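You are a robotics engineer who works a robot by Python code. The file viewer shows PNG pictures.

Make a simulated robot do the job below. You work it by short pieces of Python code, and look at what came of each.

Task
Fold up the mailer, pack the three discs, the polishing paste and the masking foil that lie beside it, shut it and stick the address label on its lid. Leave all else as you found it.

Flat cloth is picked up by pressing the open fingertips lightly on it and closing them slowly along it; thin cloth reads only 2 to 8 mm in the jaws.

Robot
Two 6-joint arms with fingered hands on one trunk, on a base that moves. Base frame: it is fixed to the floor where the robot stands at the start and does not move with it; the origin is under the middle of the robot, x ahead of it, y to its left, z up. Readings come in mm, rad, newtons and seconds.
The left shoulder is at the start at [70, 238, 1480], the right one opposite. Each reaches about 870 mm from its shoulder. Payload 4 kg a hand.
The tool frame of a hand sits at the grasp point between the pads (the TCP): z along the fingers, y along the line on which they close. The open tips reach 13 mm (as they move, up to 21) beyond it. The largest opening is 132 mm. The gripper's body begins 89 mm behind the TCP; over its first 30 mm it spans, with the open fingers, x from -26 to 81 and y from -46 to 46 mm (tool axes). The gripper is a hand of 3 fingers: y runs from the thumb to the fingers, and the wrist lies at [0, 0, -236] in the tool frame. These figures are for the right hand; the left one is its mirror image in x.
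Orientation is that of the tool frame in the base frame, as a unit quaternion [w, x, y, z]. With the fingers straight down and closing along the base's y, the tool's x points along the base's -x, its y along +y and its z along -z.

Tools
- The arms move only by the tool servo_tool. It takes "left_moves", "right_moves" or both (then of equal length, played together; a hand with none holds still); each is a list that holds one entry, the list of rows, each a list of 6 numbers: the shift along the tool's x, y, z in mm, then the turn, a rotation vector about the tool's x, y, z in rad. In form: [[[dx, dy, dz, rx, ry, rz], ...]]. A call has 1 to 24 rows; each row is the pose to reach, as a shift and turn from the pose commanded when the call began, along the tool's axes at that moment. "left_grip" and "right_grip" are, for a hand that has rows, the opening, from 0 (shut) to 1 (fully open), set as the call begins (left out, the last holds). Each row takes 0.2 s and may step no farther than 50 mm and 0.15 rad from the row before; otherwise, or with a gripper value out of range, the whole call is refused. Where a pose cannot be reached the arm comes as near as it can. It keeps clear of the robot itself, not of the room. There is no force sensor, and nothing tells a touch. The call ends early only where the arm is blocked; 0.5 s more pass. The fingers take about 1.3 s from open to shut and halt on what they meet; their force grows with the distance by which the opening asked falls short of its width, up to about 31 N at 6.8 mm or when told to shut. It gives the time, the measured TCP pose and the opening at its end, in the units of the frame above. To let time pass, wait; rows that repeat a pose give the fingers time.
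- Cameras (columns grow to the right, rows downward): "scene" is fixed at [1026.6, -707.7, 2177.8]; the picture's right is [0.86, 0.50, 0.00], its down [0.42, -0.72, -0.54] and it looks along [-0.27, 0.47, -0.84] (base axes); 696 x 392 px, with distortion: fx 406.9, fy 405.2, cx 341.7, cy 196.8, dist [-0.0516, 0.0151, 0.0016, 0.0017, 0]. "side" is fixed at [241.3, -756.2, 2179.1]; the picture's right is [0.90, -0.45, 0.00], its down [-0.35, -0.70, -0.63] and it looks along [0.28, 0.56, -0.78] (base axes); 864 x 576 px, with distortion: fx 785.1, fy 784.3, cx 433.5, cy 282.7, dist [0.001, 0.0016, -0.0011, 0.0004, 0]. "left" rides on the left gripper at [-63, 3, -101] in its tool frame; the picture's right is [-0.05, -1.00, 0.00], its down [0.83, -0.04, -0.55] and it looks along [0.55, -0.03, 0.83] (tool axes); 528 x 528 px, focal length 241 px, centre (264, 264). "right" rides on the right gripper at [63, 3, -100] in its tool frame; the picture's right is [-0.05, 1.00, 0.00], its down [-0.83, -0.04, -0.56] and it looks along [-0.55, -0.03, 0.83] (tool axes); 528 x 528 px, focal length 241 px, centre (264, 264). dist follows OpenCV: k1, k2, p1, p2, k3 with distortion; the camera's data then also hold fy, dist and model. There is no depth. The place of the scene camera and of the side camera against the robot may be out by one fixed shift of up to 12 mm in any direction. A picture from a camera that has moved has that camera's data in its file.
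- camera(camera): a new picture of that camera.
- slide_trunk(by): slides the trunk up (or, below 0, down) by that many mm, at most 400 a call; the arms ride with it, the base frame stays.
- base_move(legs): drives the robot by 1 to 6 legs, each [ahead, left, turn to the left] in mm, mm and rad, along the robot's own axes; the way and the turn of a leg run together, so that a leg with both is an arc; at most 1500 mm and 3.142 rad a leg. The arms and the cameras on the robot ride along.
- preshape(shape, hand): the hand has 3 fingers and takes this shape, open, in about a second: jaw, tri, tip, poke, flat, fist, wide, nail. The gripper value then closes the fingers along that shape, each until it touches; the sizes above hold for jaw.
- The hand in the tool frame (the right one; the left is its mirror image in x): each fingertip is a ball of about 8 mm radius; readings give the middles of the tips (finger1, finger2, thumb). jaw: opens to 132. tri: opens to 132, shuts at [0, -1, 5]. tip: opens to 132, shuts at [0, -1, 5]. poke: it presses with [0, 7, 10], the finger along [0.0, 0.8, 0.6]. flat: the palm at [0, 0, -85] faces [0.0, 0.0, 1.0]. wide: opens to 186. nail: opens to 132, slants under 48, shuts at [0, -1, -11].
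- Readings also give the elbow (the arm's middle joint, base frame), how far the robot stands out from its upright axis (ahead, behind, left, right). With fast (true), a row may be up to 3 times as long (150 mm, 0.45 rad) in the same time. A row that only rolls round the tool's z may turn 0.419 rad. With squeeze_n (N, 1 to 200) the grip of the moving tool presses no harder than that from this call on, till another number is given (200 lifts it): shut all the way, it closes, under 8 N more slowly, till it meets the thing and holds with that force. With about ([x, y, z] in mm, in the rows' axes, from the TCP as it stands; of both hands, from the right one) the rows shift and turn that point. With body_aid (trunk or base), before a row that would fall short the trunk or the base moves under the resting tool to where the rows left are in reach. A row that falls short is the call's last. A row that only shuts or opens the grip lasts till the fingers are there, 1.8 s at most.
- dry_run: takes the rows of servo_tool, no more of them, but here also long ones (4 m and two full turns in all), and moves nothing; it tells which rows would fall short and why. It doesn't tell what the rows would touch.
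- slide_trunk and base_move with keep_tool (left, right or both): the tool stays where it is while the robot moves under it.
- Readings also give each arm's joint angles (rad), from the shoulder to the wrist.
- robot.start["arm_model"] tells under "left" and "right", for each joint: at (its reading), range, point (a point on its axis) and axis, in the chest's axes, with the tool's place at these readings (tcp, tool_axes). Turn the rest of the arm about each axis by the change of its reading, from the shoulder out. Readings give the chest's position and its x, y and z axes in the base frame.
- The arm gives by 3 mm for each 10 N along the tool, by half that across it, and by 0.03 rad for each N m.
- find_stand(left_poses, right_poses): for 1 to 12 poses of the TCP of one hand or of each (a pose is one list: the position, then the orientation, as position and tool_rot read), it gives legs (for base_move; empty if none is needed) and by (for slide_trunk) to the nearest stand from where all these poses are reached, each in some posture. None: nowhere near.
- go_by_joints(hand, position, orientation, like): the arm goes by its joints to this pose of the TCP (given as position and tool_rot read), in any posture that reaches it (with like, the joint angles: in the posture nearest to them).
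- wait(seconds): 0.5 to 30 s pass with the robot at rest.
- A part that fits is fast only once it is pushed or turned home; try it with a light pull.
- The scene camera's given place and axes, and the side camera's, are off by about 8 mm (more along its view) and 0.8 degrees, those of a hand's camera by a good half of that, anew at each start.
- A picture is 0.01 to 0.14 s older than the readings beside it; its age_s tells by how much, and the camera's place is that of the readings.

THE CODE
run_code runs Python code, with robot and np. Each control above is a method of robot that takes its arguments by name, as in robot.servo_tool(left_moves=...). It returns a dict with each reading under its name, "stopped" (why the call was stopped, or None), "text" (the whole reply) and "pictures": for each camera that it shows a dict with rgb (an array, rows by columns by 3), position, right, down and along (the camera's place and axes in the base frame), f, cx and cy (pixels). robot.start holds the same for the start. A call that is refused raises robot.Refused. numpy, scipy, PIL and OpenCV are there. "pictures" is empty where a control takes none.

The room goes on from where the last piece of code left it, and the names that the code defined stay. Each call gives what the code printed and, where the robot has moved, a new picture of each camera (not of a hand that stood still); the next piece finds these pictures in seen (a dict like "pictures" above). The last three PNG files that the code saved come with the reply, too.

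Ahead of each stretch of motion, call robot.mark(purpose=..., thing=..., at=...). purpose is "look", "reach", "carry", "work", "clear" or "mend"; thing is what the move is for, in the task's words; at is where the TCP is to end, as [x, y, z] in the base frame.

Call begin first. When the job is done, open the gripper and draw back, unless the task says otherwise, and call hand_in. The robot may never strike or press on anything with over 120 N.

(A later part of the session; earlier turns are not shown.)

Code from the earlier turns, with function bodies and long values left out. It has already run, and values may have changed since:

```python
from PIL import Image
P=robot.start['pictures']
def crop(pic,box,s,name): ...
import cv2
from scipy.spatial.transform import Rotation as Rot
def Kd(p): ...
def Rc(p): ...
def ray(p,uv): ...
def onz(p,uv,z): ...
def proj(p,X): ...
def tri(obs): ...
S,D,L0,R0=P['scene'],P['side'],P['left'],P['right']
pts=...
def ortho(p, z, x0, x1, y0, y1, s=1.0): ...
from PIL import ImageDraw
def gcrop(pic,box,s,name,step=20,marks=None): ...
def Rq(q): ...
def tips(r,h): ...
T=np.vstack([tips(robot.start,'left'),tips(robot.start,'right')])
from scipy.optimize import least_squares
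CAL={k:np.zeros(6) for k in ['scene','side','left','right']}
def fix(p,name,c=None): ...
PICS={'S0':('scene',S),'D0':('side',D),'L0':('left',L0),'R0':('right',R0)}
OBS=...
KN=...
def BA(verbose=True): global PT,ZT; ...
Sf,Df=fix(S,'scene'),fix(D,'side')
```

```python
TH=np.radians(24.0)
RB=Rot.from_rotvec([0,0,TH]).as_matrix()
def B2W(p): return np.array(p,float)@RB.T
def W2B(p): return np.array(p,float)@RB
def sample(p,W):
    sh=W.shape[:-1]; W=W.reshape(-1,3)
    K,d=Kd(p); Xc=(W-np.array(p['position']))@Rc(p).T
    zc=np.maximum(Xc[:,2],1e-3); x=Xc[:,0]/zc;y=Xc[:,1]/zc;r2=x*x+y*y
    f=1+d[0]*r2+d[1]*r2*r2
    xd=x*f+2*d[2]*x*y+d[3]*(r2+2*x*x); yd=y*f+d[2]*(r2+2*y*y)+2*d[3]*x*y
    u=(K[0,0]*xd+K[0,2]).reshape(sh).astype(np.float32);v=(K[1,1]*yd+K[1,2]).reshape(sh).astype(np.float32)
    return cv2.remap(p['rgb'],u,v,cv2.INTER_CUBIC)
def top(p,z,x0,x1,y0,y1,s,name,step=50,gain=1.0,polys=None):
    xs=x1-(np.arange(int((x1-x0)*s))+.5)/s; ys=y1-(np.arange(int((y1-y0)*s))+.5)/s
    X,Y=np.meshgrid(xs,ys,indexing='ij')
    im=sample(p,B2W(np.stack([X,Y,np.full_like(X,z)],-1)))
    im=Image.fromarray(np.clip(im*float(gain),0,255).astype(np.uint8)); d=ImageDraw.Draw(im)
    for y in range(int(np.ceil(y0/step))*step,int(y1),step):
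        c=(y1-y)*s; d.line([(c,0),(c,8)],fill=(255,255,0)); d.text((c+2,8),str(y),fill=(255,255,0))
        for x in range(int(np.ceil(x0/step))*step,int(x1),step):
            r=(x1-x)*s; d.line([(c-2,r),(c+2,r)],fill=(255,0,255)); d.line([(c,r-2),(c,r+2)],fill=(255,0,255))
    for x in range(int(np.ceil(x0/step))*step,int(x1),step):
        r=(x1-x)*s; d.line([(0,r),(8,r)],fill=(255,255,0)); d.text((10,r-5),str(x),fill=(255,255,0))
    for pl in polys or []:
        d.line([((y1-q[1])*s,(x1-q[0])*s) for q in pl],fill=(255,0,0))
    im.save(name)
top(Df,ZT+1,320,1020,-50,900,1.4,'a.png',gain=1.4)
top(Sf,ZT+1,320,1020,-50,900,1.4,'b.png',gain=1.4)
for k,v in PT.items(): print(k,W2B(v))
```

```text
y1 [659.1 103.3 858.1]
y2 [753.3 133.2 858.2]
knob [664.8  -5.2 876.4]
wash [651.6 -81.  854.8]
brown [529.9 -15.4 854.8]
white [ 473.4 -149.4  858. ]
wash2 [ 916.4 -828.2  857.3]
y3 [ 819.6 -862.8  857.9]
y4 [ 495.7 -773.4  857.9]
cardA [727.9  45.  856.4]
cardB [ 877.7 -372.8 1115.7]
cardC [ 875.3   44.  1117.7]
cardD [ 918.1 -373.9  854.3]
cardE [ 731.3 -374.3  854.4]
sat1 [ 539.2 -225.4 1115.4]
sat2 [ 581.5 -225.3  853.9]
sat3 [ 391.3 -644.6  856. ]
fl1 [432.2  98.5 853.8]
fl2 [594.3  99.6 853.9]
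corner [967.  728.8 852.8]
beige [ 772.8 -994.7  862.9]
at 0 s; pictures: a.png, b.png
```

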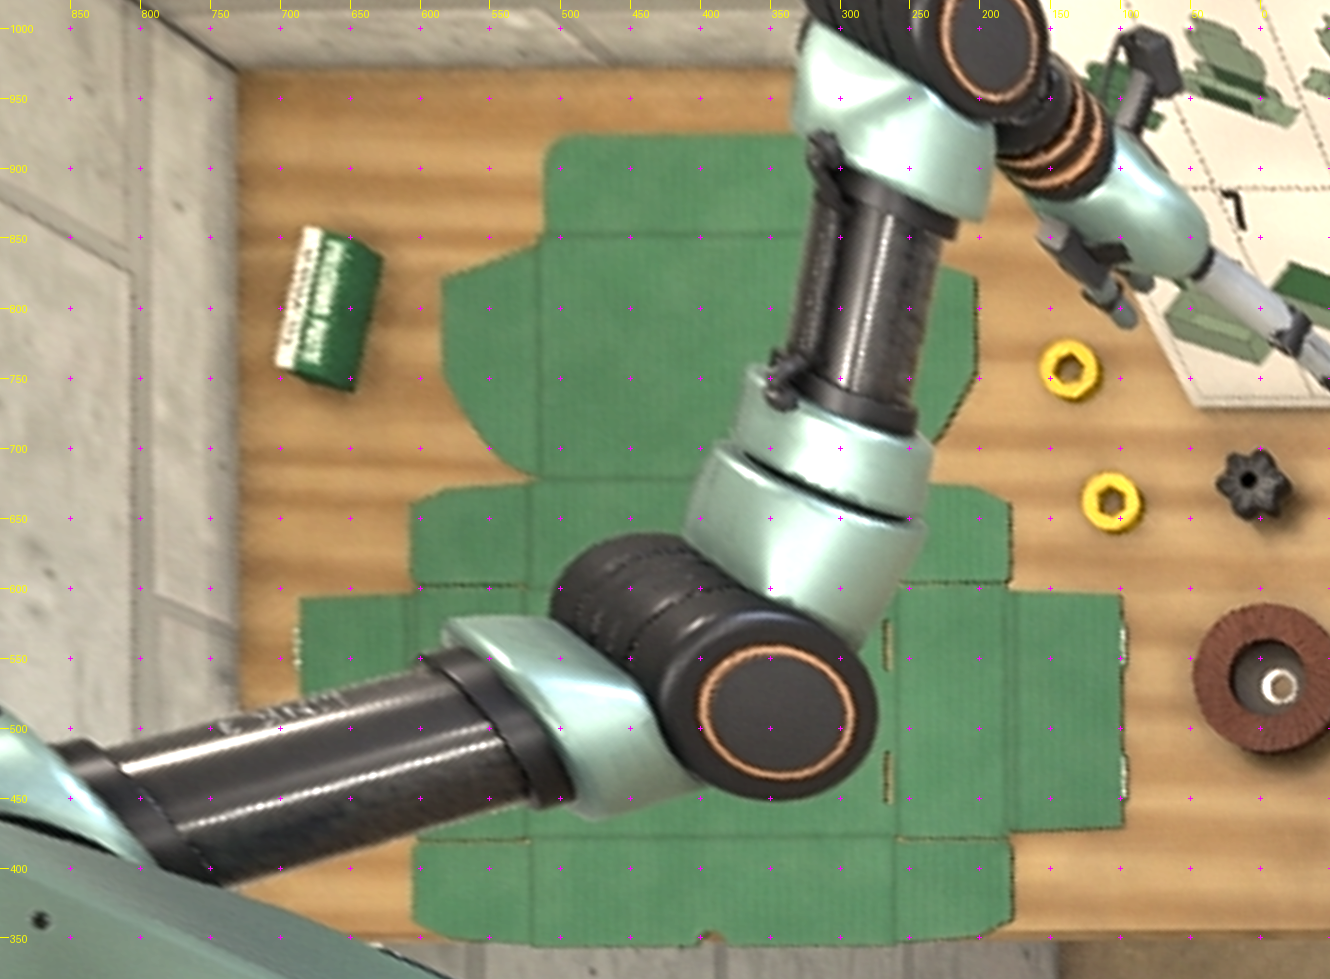

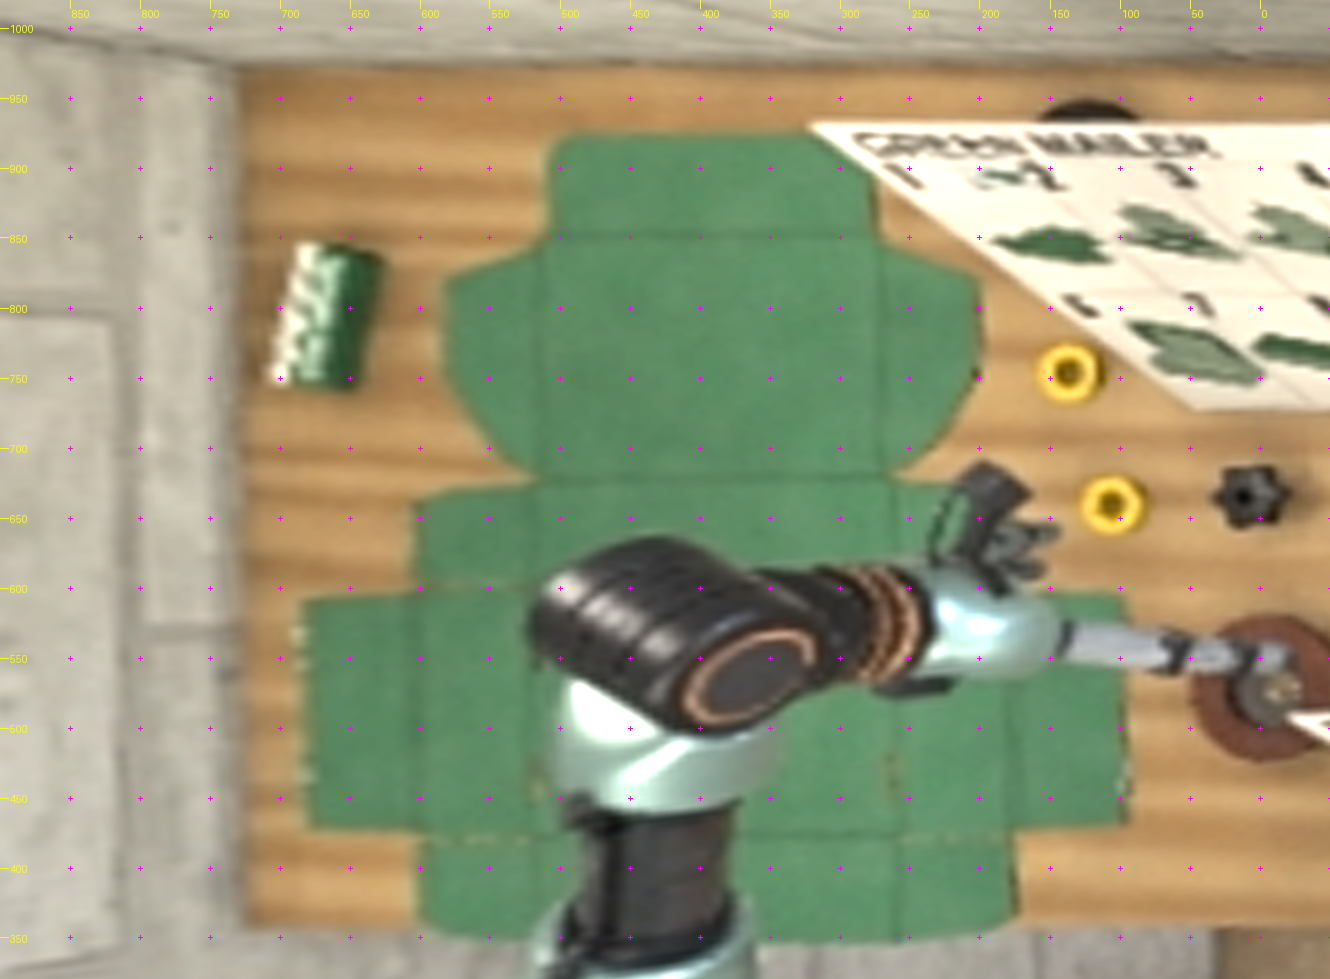

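```python
AM=robot.start['arm_model']
def fk(h,q):
    m=AM[h]; R=np.eye(3); t=np.zeros(3); pts=[]
    for i in range(7):
        p=np.array(m['point'][i]); pts.append(R@p+t)
        a=np.array(m['axis'][i])
        if np.linalg.norm(a)<.5: continue
        Ri=Rot.from_rotvec(a/np.linalg.norm(a)*(q[i]-m['at'][i])).as_matrix()
        t=t+R@(p-Ri@p); R=R@Ri
    return R@np.array(m['tcp'])+t, R@np.array(m['tool_axes']).T, np.array(pts)
IDX=[0,1,3,4,5,6]
def ik(h,p,R,q0):
    lo=np.array(AM[h]['range'])[IDX,0]; hi=np.array(AM[h]['range'])[IDX,1]
    def f(x):
        q=np.zeros(7);q[IDX]=x; P_,R_,_=fk(h,q)
        return np.r_[P_-p,200*Rot.from_matrix(R_@R.T).as_rotvec()]
    s=least_squares(f,np.clip(np.array(q0)[IDX],lo+1e-3,hi-1e-3),bounds=(lo,hi))
    q=np.zeros(7);q[IDX]=s.x
    return q,np.linalg.norm(s.fun)
for h in ['left','right']:
    p,R,pts=fk(h,robot.start[h+'_joint angles']); print(p,pts)
top(Sf,230,-500,500,-500,500,1.0,'a.png',gain=1.4)
Image.fromarray(ortho(Sf,0,-700,900,-600,1100,0.6)).save('b.png')
print(open('now.json').read()[:600])
```

```text
[ 604.1  111.1 -357. ] [[  65.7  169.     0.5]
 [  65.7  238.8    0.4]
 [ 129.5  213.   -66.7]
 [ 300.2  152.9 -202.8]
 [ 403.6  134.6 -195.2]
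 [ 603.4  111.5 -120.6]
 [ 603.5  111.4 -175.6]]
[ 475.1 -334.1 -415.4] [[  65.7 -166.7    0.8]
 [  65.7 -236.5    0.8]
 [  89.7 -267.9  -86.8]
 [ 174.8 -341.3 -283.4]
 [ 278.8 -345.4 -267.4]
 [ 473.9 -333.7 -179. ]
 [ 474.2 -333.8 -234. ]]
{"scene": "pics/001_scene", "right": "pics/001_right", "left": "pics/001_left", "side": "pics/001_side"}
at 0 s; pictures: a.png, b.png
```

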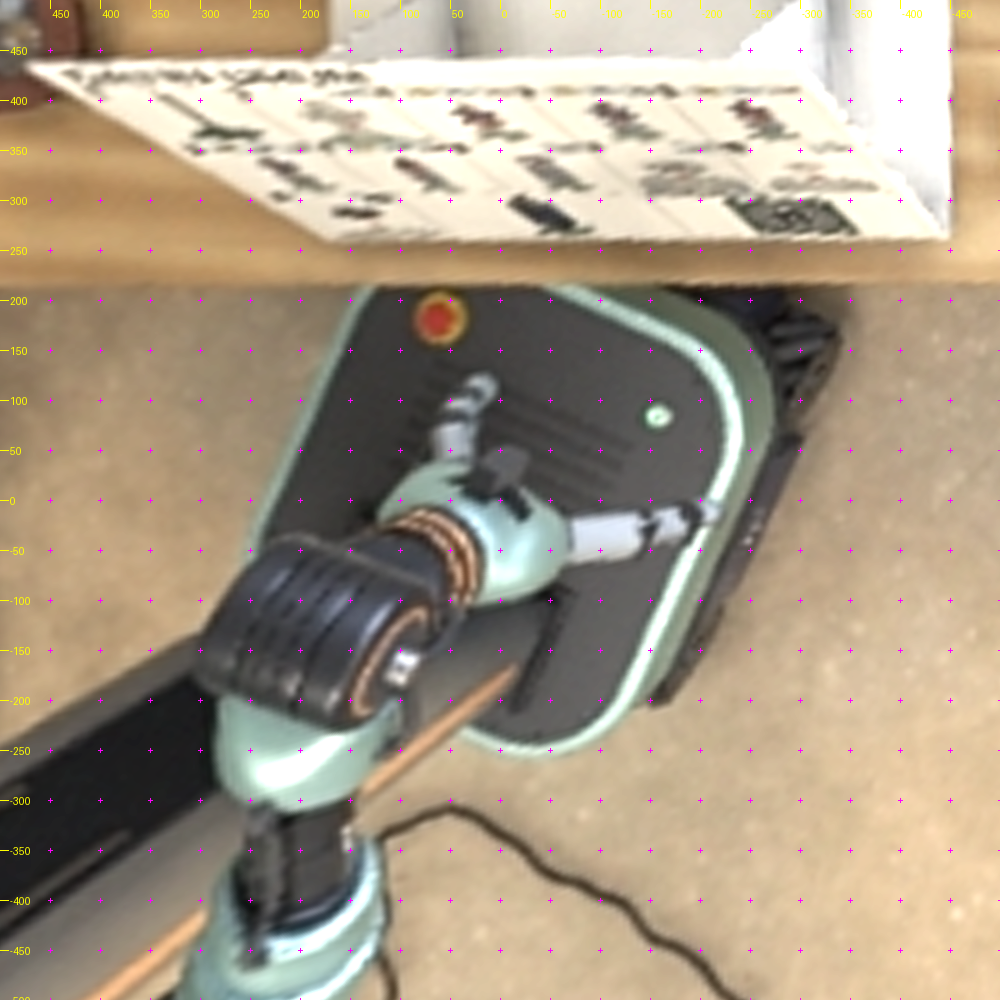

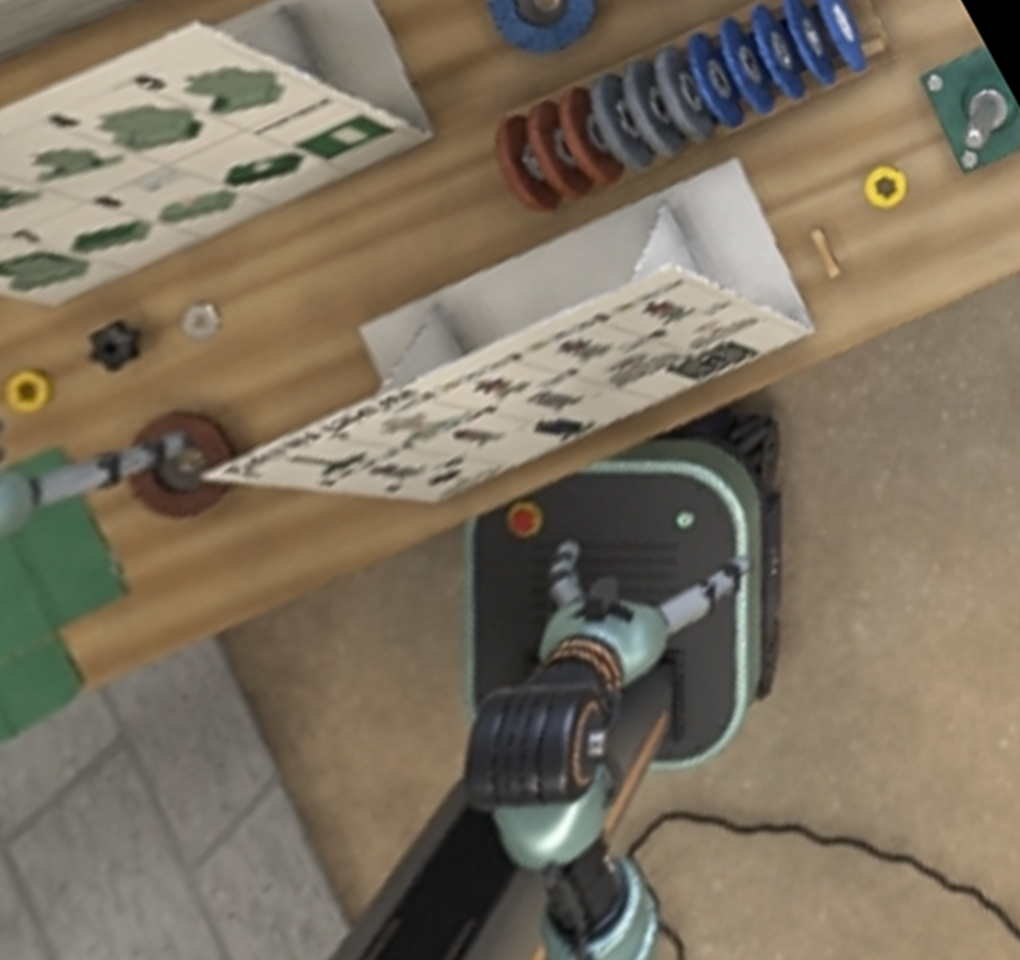

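```python
from scipy.spatial.transform import Slerp
ST=dict(robot.start)
CMD={}
def upd(r):
    for k,v in r.items():
        if k!='pictures': ST[k]=v
    return r
def meas(h): return W2B(ST[h+'_position']), RB.T@Rq(ST[h+'_tool_rot'])
def sync(*hs):
    for h in hs or ('left','right'): CMD[h]=meas(h)
sync()
def unit(v): v=np.array(v,float); return v/np.linalg.norm(v)
def ori(z,y):
    z=unit(z); y=np.array(y,float); y=unit(y-z*(y@z)); return np.column_stack([np.cross(y,z),y,z])
def rx(d): return Rot.from_rotvec([np.radians(d),0,0]).as_matrix()
def ry(d): return Rot.from_rotvec([0,np.radians(d),0]).as_matrix()
def rz(d): return Rot.from_rotvec([0,0,np.radians(d)]).as_matrix()
def down(az,fwd=0,left=0):
    # fingers down, thumb->fingers toward azimuth az (deg, bench), then fingers tilted forward / to the left
    return rx(left)@ry(-fwd)@ori([0,0,-1],[np.cos(np.radians(az)),np.sin(np.radians(az)),0])
def chest():
    return W2B(ST['chest position']), RB.T@np.array(ST['chest axes']).T
def ang(Ra,Rb): return np.linalg.norm(Rot.from_matrix(Ra.T@Rb).as_rotvec())
def seglen(a,b,v,w): return max(np.linalg.norm(b[0]-a[0])/v, ang(a[1],b[1])/w)
def interp(a,b,t):
    rv=Rot.from_matrix(a[1].T@b[1]).as_rotvec()
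    return a[0]+(b[0]-a[0])*t, a[1]@Rot.from_rotvec(rv*t).as_matrix()
def path(start,wps,v=40,w=0.13):
    # wps: (pos,R[,v]) ; None keeps the last
    out=[];a=start
    for wp in wps:
        b=(a[0] if wp[0] is None else np.array(wp[0],float), a[1] if wp[1] is None else wp[1])
        n=max(1,int(np.ceil(seglen(a,b,wp[2] if len(wp)>2 else v,w)-1e-6)))
        out+=[interp(a,b,(i+1)/n) for i in range(n)]; a=b
    return out
def stretch(start,pl,n):
    if len(pl)==n: return pl
    full=[start]+pl; out=[]
    for i in range(1,n+1):
        s=i*len(pl)/n; k=min(int(s),len(pl)-1); out.append(interp(full[k],full[k+1],s-k))
    return out
def check(h,pl,ch=None,q0=None,verbose=True):
    cp,cR=ch or chest(); q=np.array(ST[h+'_joint angles'] if q0 is None else q0); worst=0;ymax=-1e9;mar=9;jump=0;zmin=1e9
    rg=np.array(AM[h]['range'])
    for p,R in pl:
        q2,e=ik(h,cR.T@(p-cp),cR.T@R,q); jump=max(jump,np.abs(q2-q).max()); q=q2; worst=max(worst,e)
        pts=fk(h,q)[2]@cR.T+cp
        ymax=max(ymax,pts[3,1]+72,pts[5,1]+62); zmin=min(zmin,pts[3,2]-65,pts[5,2]-55)
        mar=min(mar,np.minimum(q-rg[:,0],rg[:,1]-q)[IDX].min())
    if verbose: print(h,'n',len(pl),'ikerr %.1f'%worst,'margin %.2f'%mar,'jump %.2f'%jump,'armYmax %.0f'%ymax,'armZmin %.0f'%zmin,'q',np.round(q,2).tolist())
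    return worst,ymax,q
def rows(c,pl): return [[float(x) for x in np.r_[c[1].T@(p-c[0]),Rot.from_matrix(c[1].T@R).as_rotvec()]] for p,R in pl]
def show():
    for h in ('left','right'):
        p,R=meas(h); print(h,'p',p,'cmd-meas',CMD[h][0]-p,'dang %.1f'%np.degrees(ang(R,CMD[h][1])),'w',ST[h+'_width'],'q',ST[h+'_joint angles'])
def play(L=None,R=None,gl=None,gr=None,match=True,force=False,quiet=False,**kw):
    pls={h:pl for h,pl in (('left',L),('right',R)) if pl}
    n=max(len(p) for p in pls.values())
    for h in pls:
        pls[h]=stretch(CMD[h],pls[h],n) if match else pls[h]+[pls[h][-1]]*(n-len(pls[h]))
        e,ym,_=check(h,pls[h],verbose=False)
        if not force and (e>4 or ym>728): check(h,pls[h]); raise Exception('plan not ok')
    k=int(np.ceil(n/24)); m=int(np.ceil(n/k))
    for i in range(0,n,m):
        a=dict(kw)
        for h,g in (('left',gl),('right',gr)):
            if h in pls:
                a[h+'_moves']=[rows(CMD[h],pls[h][i:i+m])]
                if g is not None and i==0: a[h+'_grip']=float(g)
        r=upd(robot.servo_tool(**a))
        if r['stopped']:
            print('STOPPED',r['stopped']); print(r['text']); sync(*pls); raise Exception('stopped')
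        for h in pls: CMD[h]=pls[h][i:i+m][-1]
    if not quiet: show()
    return r
def P_(h,*wps,**k): return path(CMD[h],wps,**k)
def mark(purpose,thing,at): robot.mark(purpose=purpose,thing=thing,at=[float(x) for x in B2W(at)])
def cam(n):
    r=robot.camera(camera=n); return fix(r['pictures'][n],n)
# travel poses (given in the start's base axes, turned into bench axes)
Lt=(W2B([450,110,1170]),RB.T@down(-90,fwd=25)); Rt=(W2B([380,-200,1170]),RB.T@down(90,fwd=30))
Lmid=(W2B([540,130,1165]),RB.T@down(0,fwd=15))
plL=P_('left',Lmid,Lt); plR=P_('right',(W2B([440,-300,1140]),RB.T@down(90,fwd=18)),Rt)
check('left',plL);check('right',plR)
print(Lt[0],Lmid[0],Rt[0])
```

```text
left n 26 ikerr 49.3 margin 0.00 jump 0.14 armYmax 121 armZmin 1125 q [0.11, -0.4, 0.0, 2.26, -0.22, -1.98, -1.77]
right n 7 ikerr 26.9 margin 0.00 jump 0.30 armYmax -56 armZmin 1096 q [-0.12, -0.4, 0.0, 2.51, -0.34, -1.89, -1.91]
[ 455.8  -82.5 1170. ] [ 546.2 -100.9 1165. ] [ 265.8 -337.3 1170. ]
at 0 s; pictures: none, as the robot has not moved
```

```python
Rt=(W2B([520,-250,1170]),RB.T@down(90,fwd=32))
plR=P_('right',(W2B([485,-310,1120]),RB.T@down(90,fwd=17)),Rt)
check('right',plR)
mark('reach','mailer',Rt[0])
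play(R=plR)
def robot_pose():
    x,y,th=ST['robot x, y, heading']; p=W2B([x,y,0]); return p[0],p[1],th-TH
def drive(X,Y,hd=0.,**kw):
    x,y,th=robot_pose(); dth=np.radians(hd)-th
    d=np.array([X-x,Y-y]); c,s=np.cos(th),np.sin(th); dl=np.array([c*d[0]+s*d[1],-s*d[0]+c*d[1]])
    if abs(dth)>1e-3:
        A=np.array([[np.sin(dth),-(1-np.cos(dth))],[1-np.cos(dth),np.sin(dth)]])/dth
        dl=np.linalg.solve(A,dl)
    r=upd(robot.base_move(legs=[[float(dl[0]),float(dl[1]),float(dth)]],**kw)); sync()
    x,y,th=robot_pose(); print('robot',round(x,1),round(y,1),round(np.degrees(th),2),r['stopped'],ST['stands out']); return r
mark('reach','mailer',[650,460,1120])
drive(40,350); show()
```

```text
right n 6 ikerr 0.0 margin 0.05 jump 0.12 armYmax -229 armZmin 1104 q [0.16, 0.08, 0.0, 2.19, 0.07, -1.79, -1.52]
left p [ 602.6 -148.7 1117.6] cmd-meas [ 0.3 -0.7  2.2] dang 0.0 w 131.9 q [0.759, -0.271, 0.0, 1.15, -0.209, -1.922, 1.688]
right p [ 371.3 -436.8 1171. ] cmd-meas [ 2.  -3.1 -1. ] dang 0.3 w 131.7 q [0.152, 0.065, 0.0, 2.222, 0.058, -1.815, -1.532]
robot 41.8 355.1 -0.74 None [698.0, 256.0, 306.0, 333.0]
left p [ 651.3  457.3 1119.2] cmd-meas [0. 0. 0.] dang 0.0 w 131.9 q [0.759, -0.271, 0.0, 1.15, -0.209, -1.922, 1.688]
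right p [ 555.5   99.9 1172.4] cmd-meas [0. 0. 0.] dang 0.0 w 131.7 q [0.154, 0.063, 0.0, 2.222, 0.058, -1.817, -1.532]
at 5 s; pictures: scene, right, left, side
```

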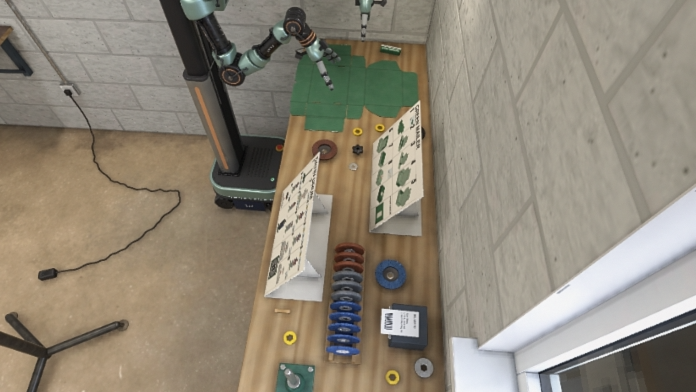

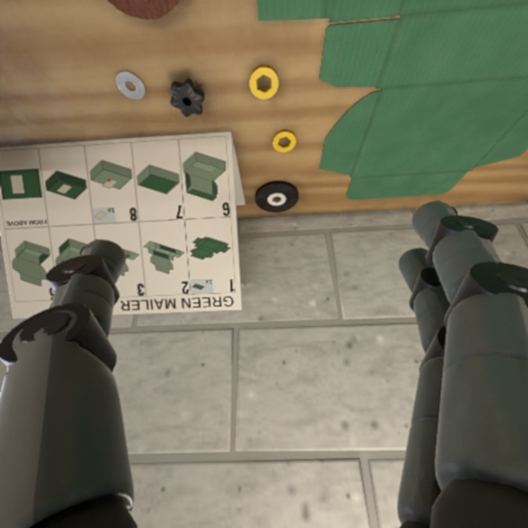

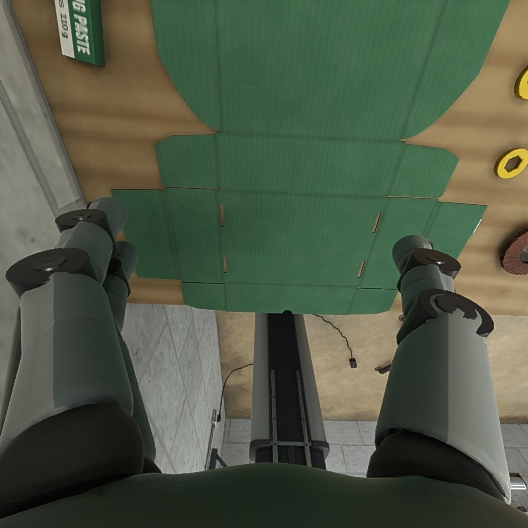

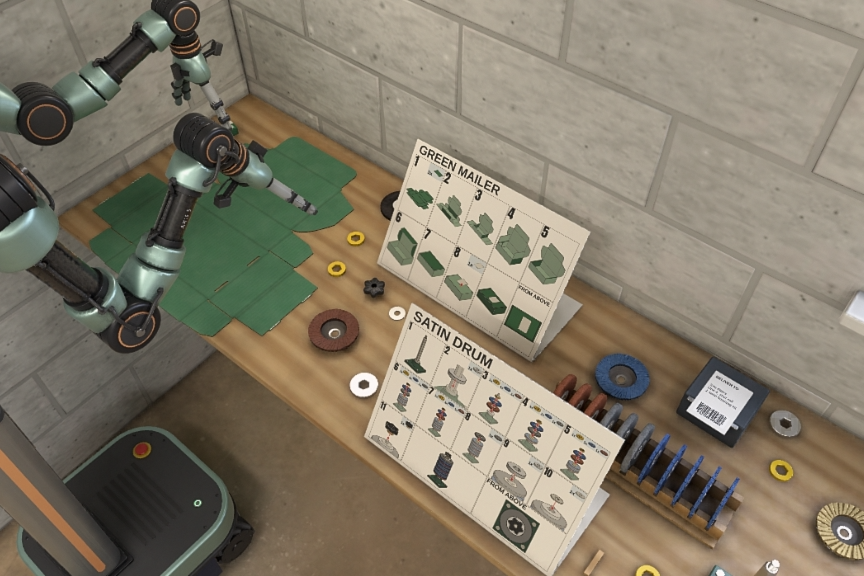

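```python
L1,R1,D1,S1=seen['left'],seen['right'],seen['side'],seen['scene']
PICS.update({'L1':('left',L1),'R1':('right',R1),'D1':('side',D1),'S1':('scene',S1)})
gcrop(L1,(90,100,528,330),3.2,'a.png')
gcrop(R1,(0,0,528,330),2.7,'b.png')
gcrop(D1,(70,100,420,360),4,'c.png')
```

```text
at 5 s; pictures: a.png, b.png, c.png
```

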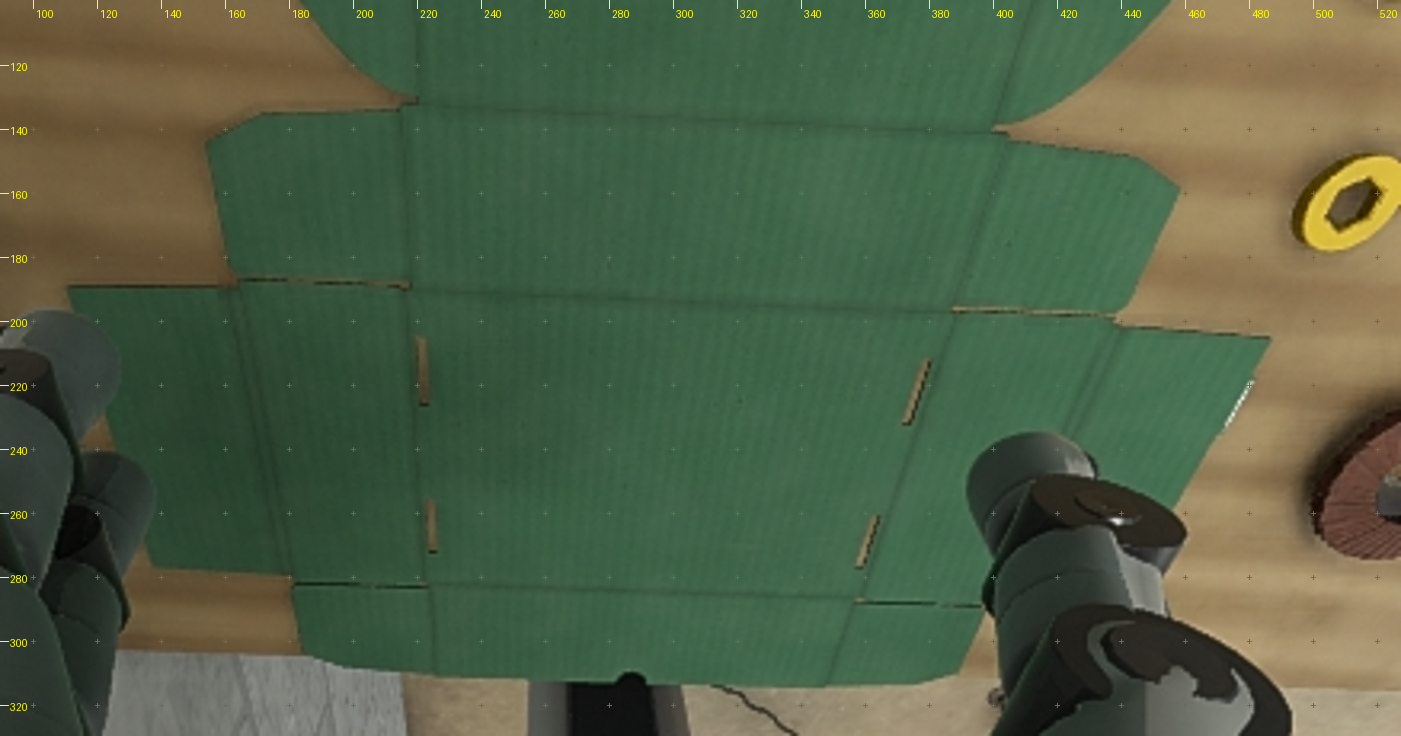

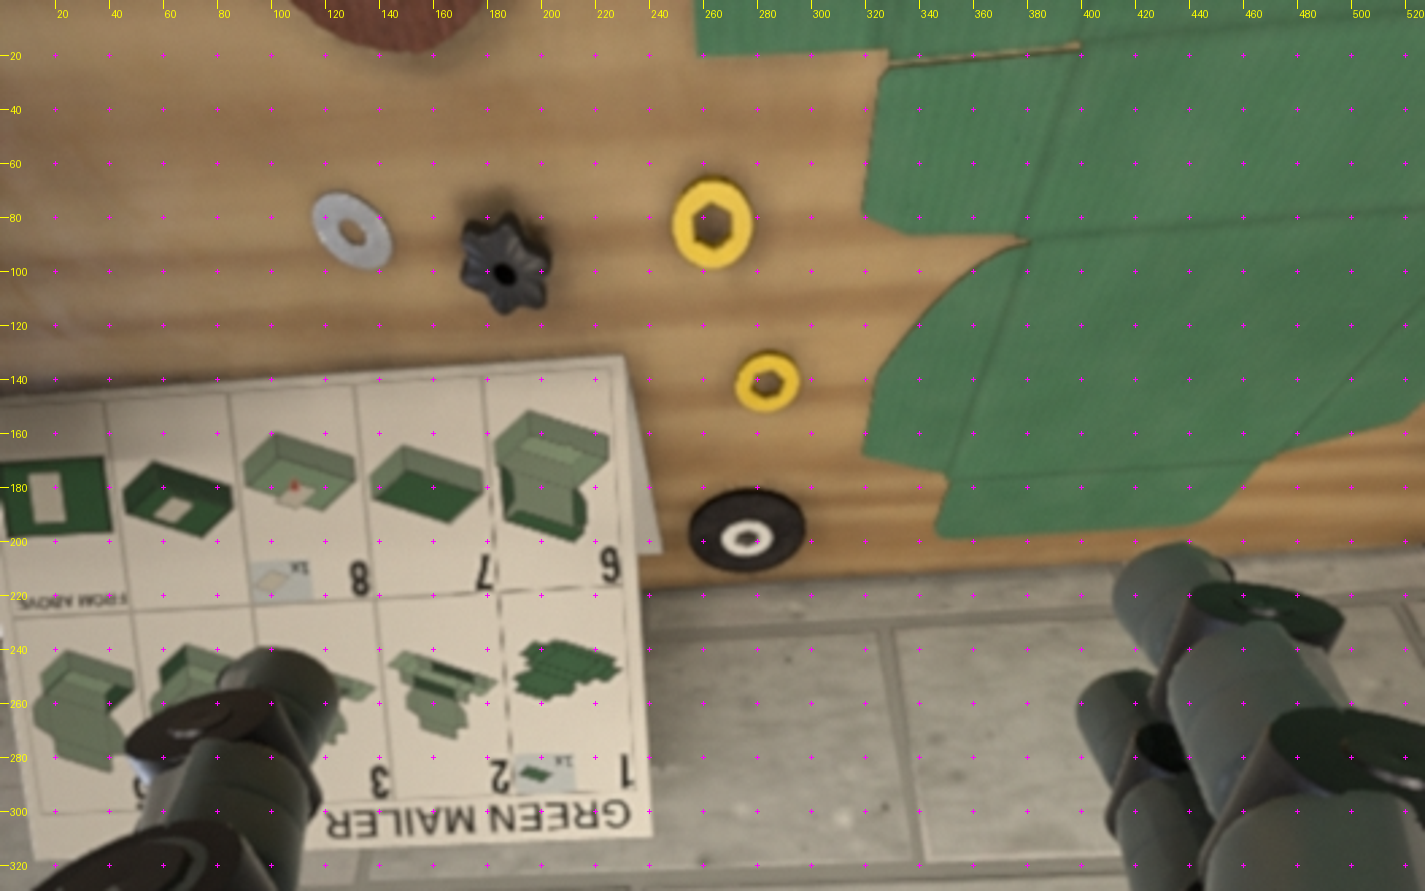

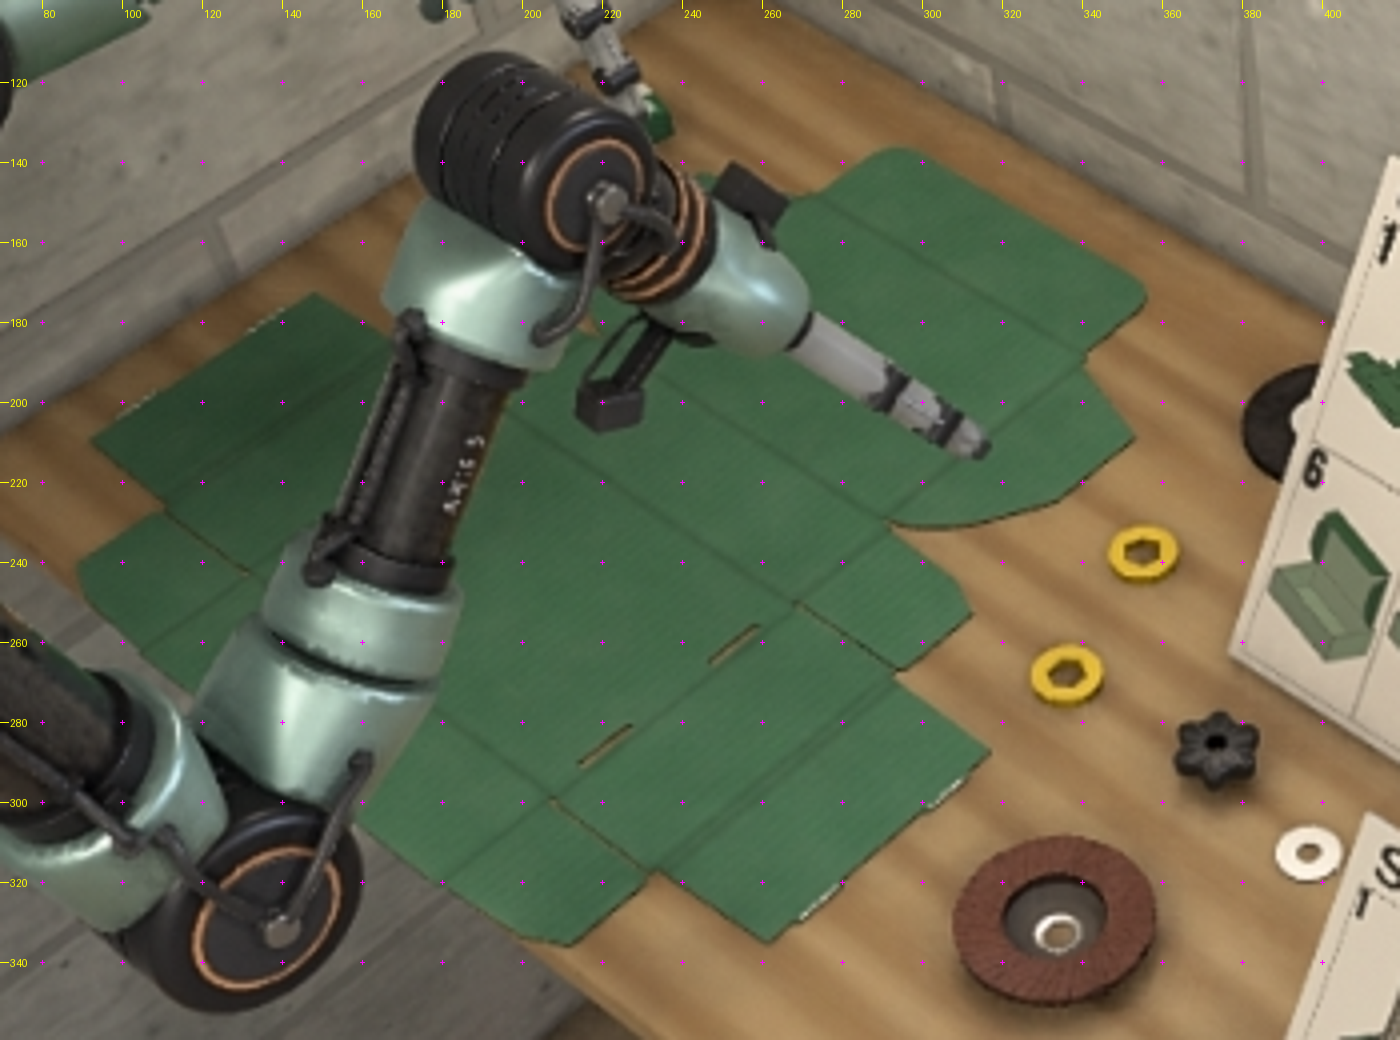

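```python
def add(n,h,*o):
    if n in OBS: OBS[n][1].extend(o)
    else: OBS[n]=(h,list(o))
add('y1',5,('R1',(263.3,82)),('L1',(512.7,162.7)))
add('y2',5,('R1',(283.6,141)))
add('knob',None,('R1',(186.3,100.7)))
add('wash',2,('R1',(129.8,84.8)))
add('cardA',3,('R1',(230.5,131)))
add('cardC',None,('R1',(241.5,309)))
add('fl2',1,('L1',(486.7,205.3)),('R1',(257.5,20.3)))
add('slotRB',1,('D1',(253,260.3)),('L1',(376,222)))
add('slotRF',1,('D1',(221,285.7)),('L1',(361,269)))
add('earRB',1,('D1',(312.5,253)),('L1',(458.3,158)),('R1',(319,78.5)))
add('flLB',1,('D1',(148.3,172.7)),('L1',(111,189)))
add('flLF',1,('D1',(92,209.3)),('L1',(137,276.7)))
add('wingR',1,('D1',(353.3,208.7)),('R1',(319,168)),('S1',(395.3,116.7)))
add('cutRB',1,('D1',(268.3,250)),('L1',(387,196)),('R1',(399.5,16.7)))
add('cutRF',1,('D1',(207.3,299.3)),('L1',(357,287.3)))
add('lidRB',1,('D1',(291.3,229.7)),('L1',(399.7,139.7)),('R1',(381,89.3)))
T1=np.vstack([tips(ST,'left'),tips(ST,'right')])
KN.append((T1[5],'D1',(313.3,210.3)))
BA()
for k,v in PT.items(): print(k,W2B(v))
top(fix(L1,'left'),ZT+1.5,330,900,60,730,1.8,'a.png',gain=1.5)
top(fix(R1,'right'),ZT+1.5,550,1000,0,650,1.8,'b.png',gain=1.3)
```

```text
ZT 850.8729310731205 cost 17.348147528070015
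scene [16.9  3.6  1.4] [ 0.8 -1.6 -1. ]
side [ 4.2 -5.6 -1.4] [-0.8  0.1 -0.2]
left [-2.7  3.9  0.1] [ 0.  -0.2  0.4]
right [2.7 0.2 9.4] [ 0.2 -0.4 -0. ]
[('corner', 'S0', array([-1.4,  0.1])), ('kn', 'D0', array([-0.3, -2.2]))]
y1 [658.1 105.9 855.7]
y2 [752.8 136.2 855.8]
knob [664.2  -2.3 873.2]
wash [650.8 -79.1 852.3]
brown [528.6 -13.5 852.8]
white [ 471.8 -148.5  856.2]
wash2 [ 918.7 -828.4  855.2]
y3 [ 821.6 -863.5  855.7]
y4 [ 496.3 -773.7  855.5]
cardA [727.6  47.6 854.3]
cardB [ 878.9 -371.7 1114.6]
cardC [ 876.4   48.1 1116.2]
cardD [ 919.3 -372.5  852.1]
cardE [ 731.9 -373.3  852.2]
sat1 [ 539.  -224.2 1114.3]
sat2 [ 580.5 -224.8  851.8]
sat3 [ 391.7 -645.9  854.1]
fl1 [430.3 100.6 851.7]
fl2 [594.4 102.8 851.4]
corner [965.9 735.1 850.6]
beige [ 776.4 -996.5  858.2]
slotRB [557.9 270.  852.2]
slotRF [463.1 268.9 852.1]
earRB [660.  182.9 851.5]
flLB [590.6 690.1 851.7]
flLF [424.2 690.5 852. ]
wingR [821.8 208.  851.9]
cutRB [601.3 266.  851.9]
cutRF [419.1 263.9 851.6]
lidRB [679.3 274.7 851.9]
at 5 s; pictures: a.png, b.png
```

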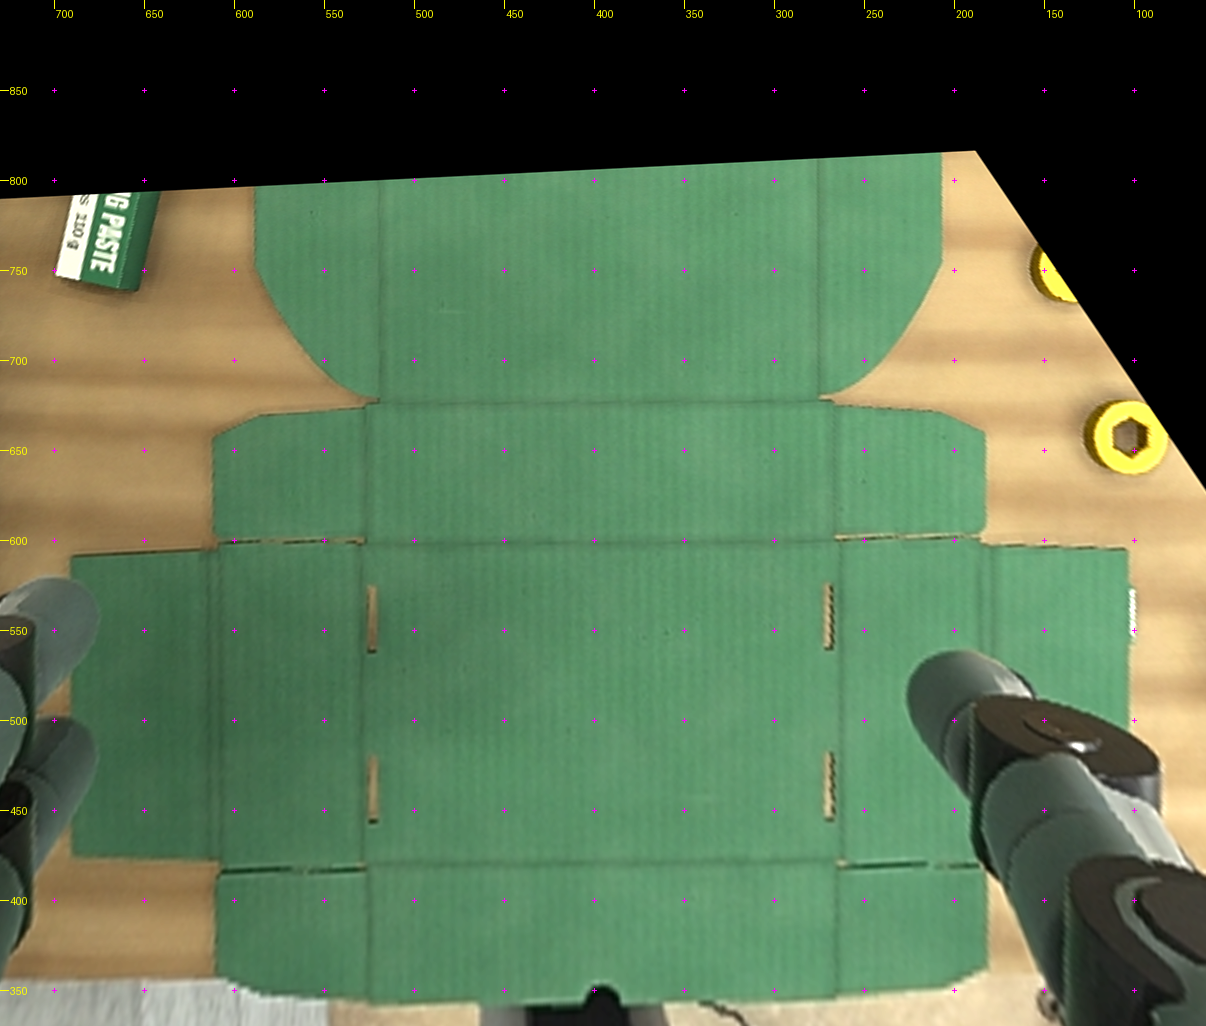

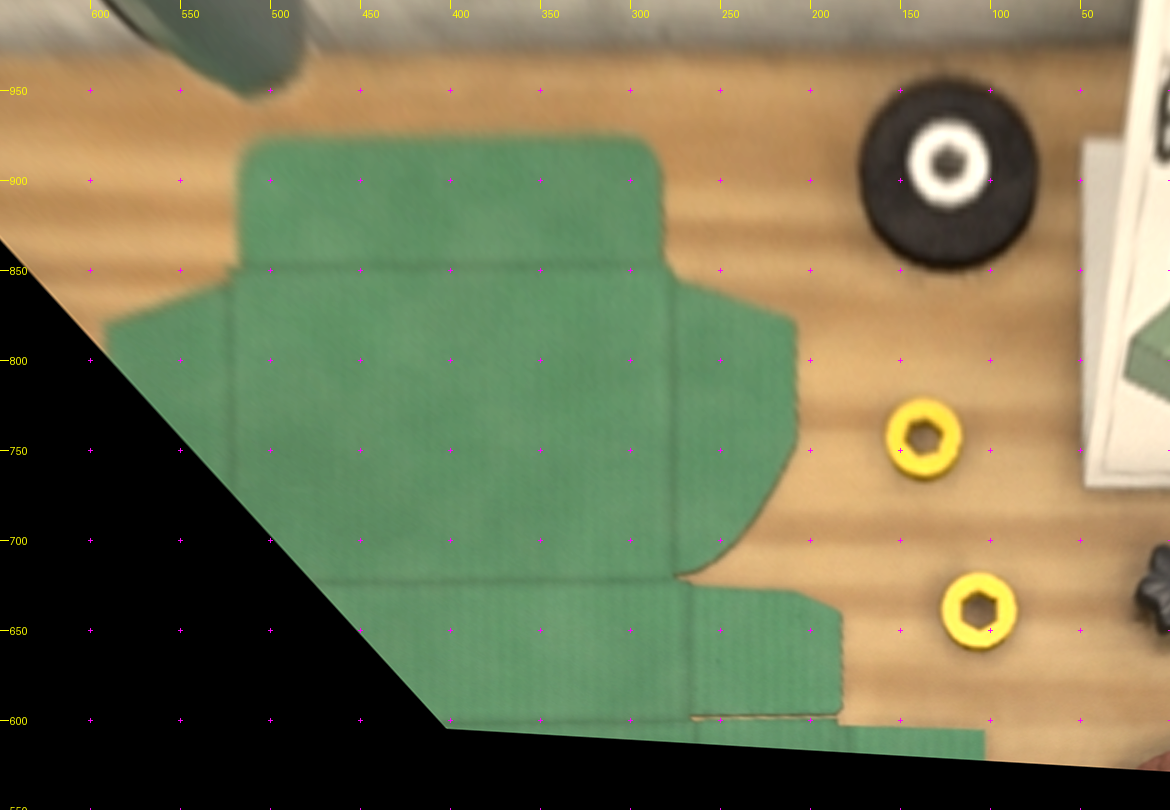

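```python
mark('reach','mailer',[340,290,850])
r=upd(robot.preshape(shape='poke',hand='right')); print(r['text'])
d=cam('side'); s_=cam('scene'); rr=cam('right')
T=tips(ST,'right')
gcrop(d,(170,100,340,240),7,'a.png',marks=proj(d,T))
gcrop(s_,(270,0,360,100),10,'b.png',marks=proj(s_,T))
gcrop(rr,(0,0,528,528),1.5,'c.png',step=0)
```

```text
t: 6.8
left_position: [411.6, 681.1, 1118.5]
left_tool_rot: [-0.001, -0.201, 0.98, 0.0]
left_width: 131.9
left_shape: jaw
left_fingertips: [[-12.3, 74.5, 4.5], [12.7, 74.0, 3.9], [0.4, -74.4, 3.6]]
left_joint angles: [0.759, -0.271, 0.0, 1.15, -0.209, -1.922, 1.688]
left_elbow: [112.7, 598.7, 1275.8]
right_position: [466.7, 315.5, 1172.1]
right_tool_rot: [0.269, -0.193, 0.942, 0.055]
right_width: 0.2
right_shape: poke
right_fingertips: [[12.3, 15.8, -18.6], [-11.8, 16.9, -19.2], [0.7, 27.0, -14.8]]
right_joint angles: [0.154, 0.063, 0.0, 2.22, 0.058, -1.817, -1.532]
right_elbow: [133.0, 162.3, 1167.6]
trunk travel left (down, up): [-925.0, 15.0]
robot x, y, heading: [-106.2, 341.3, 0.406]
stands out: [699.0, 256.0, 304.0, 308.0]
chest position: [-102.0, 340.9, 1479.2]
chest axes: [[0.9186, 0.3951, -0.0027], [-0.3951, 0.9186, 0.0005], [0.0027, 0.0006, 1.0]]
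at 7 s; pictures: scene, right, side, a.png, b.png, c.png
```

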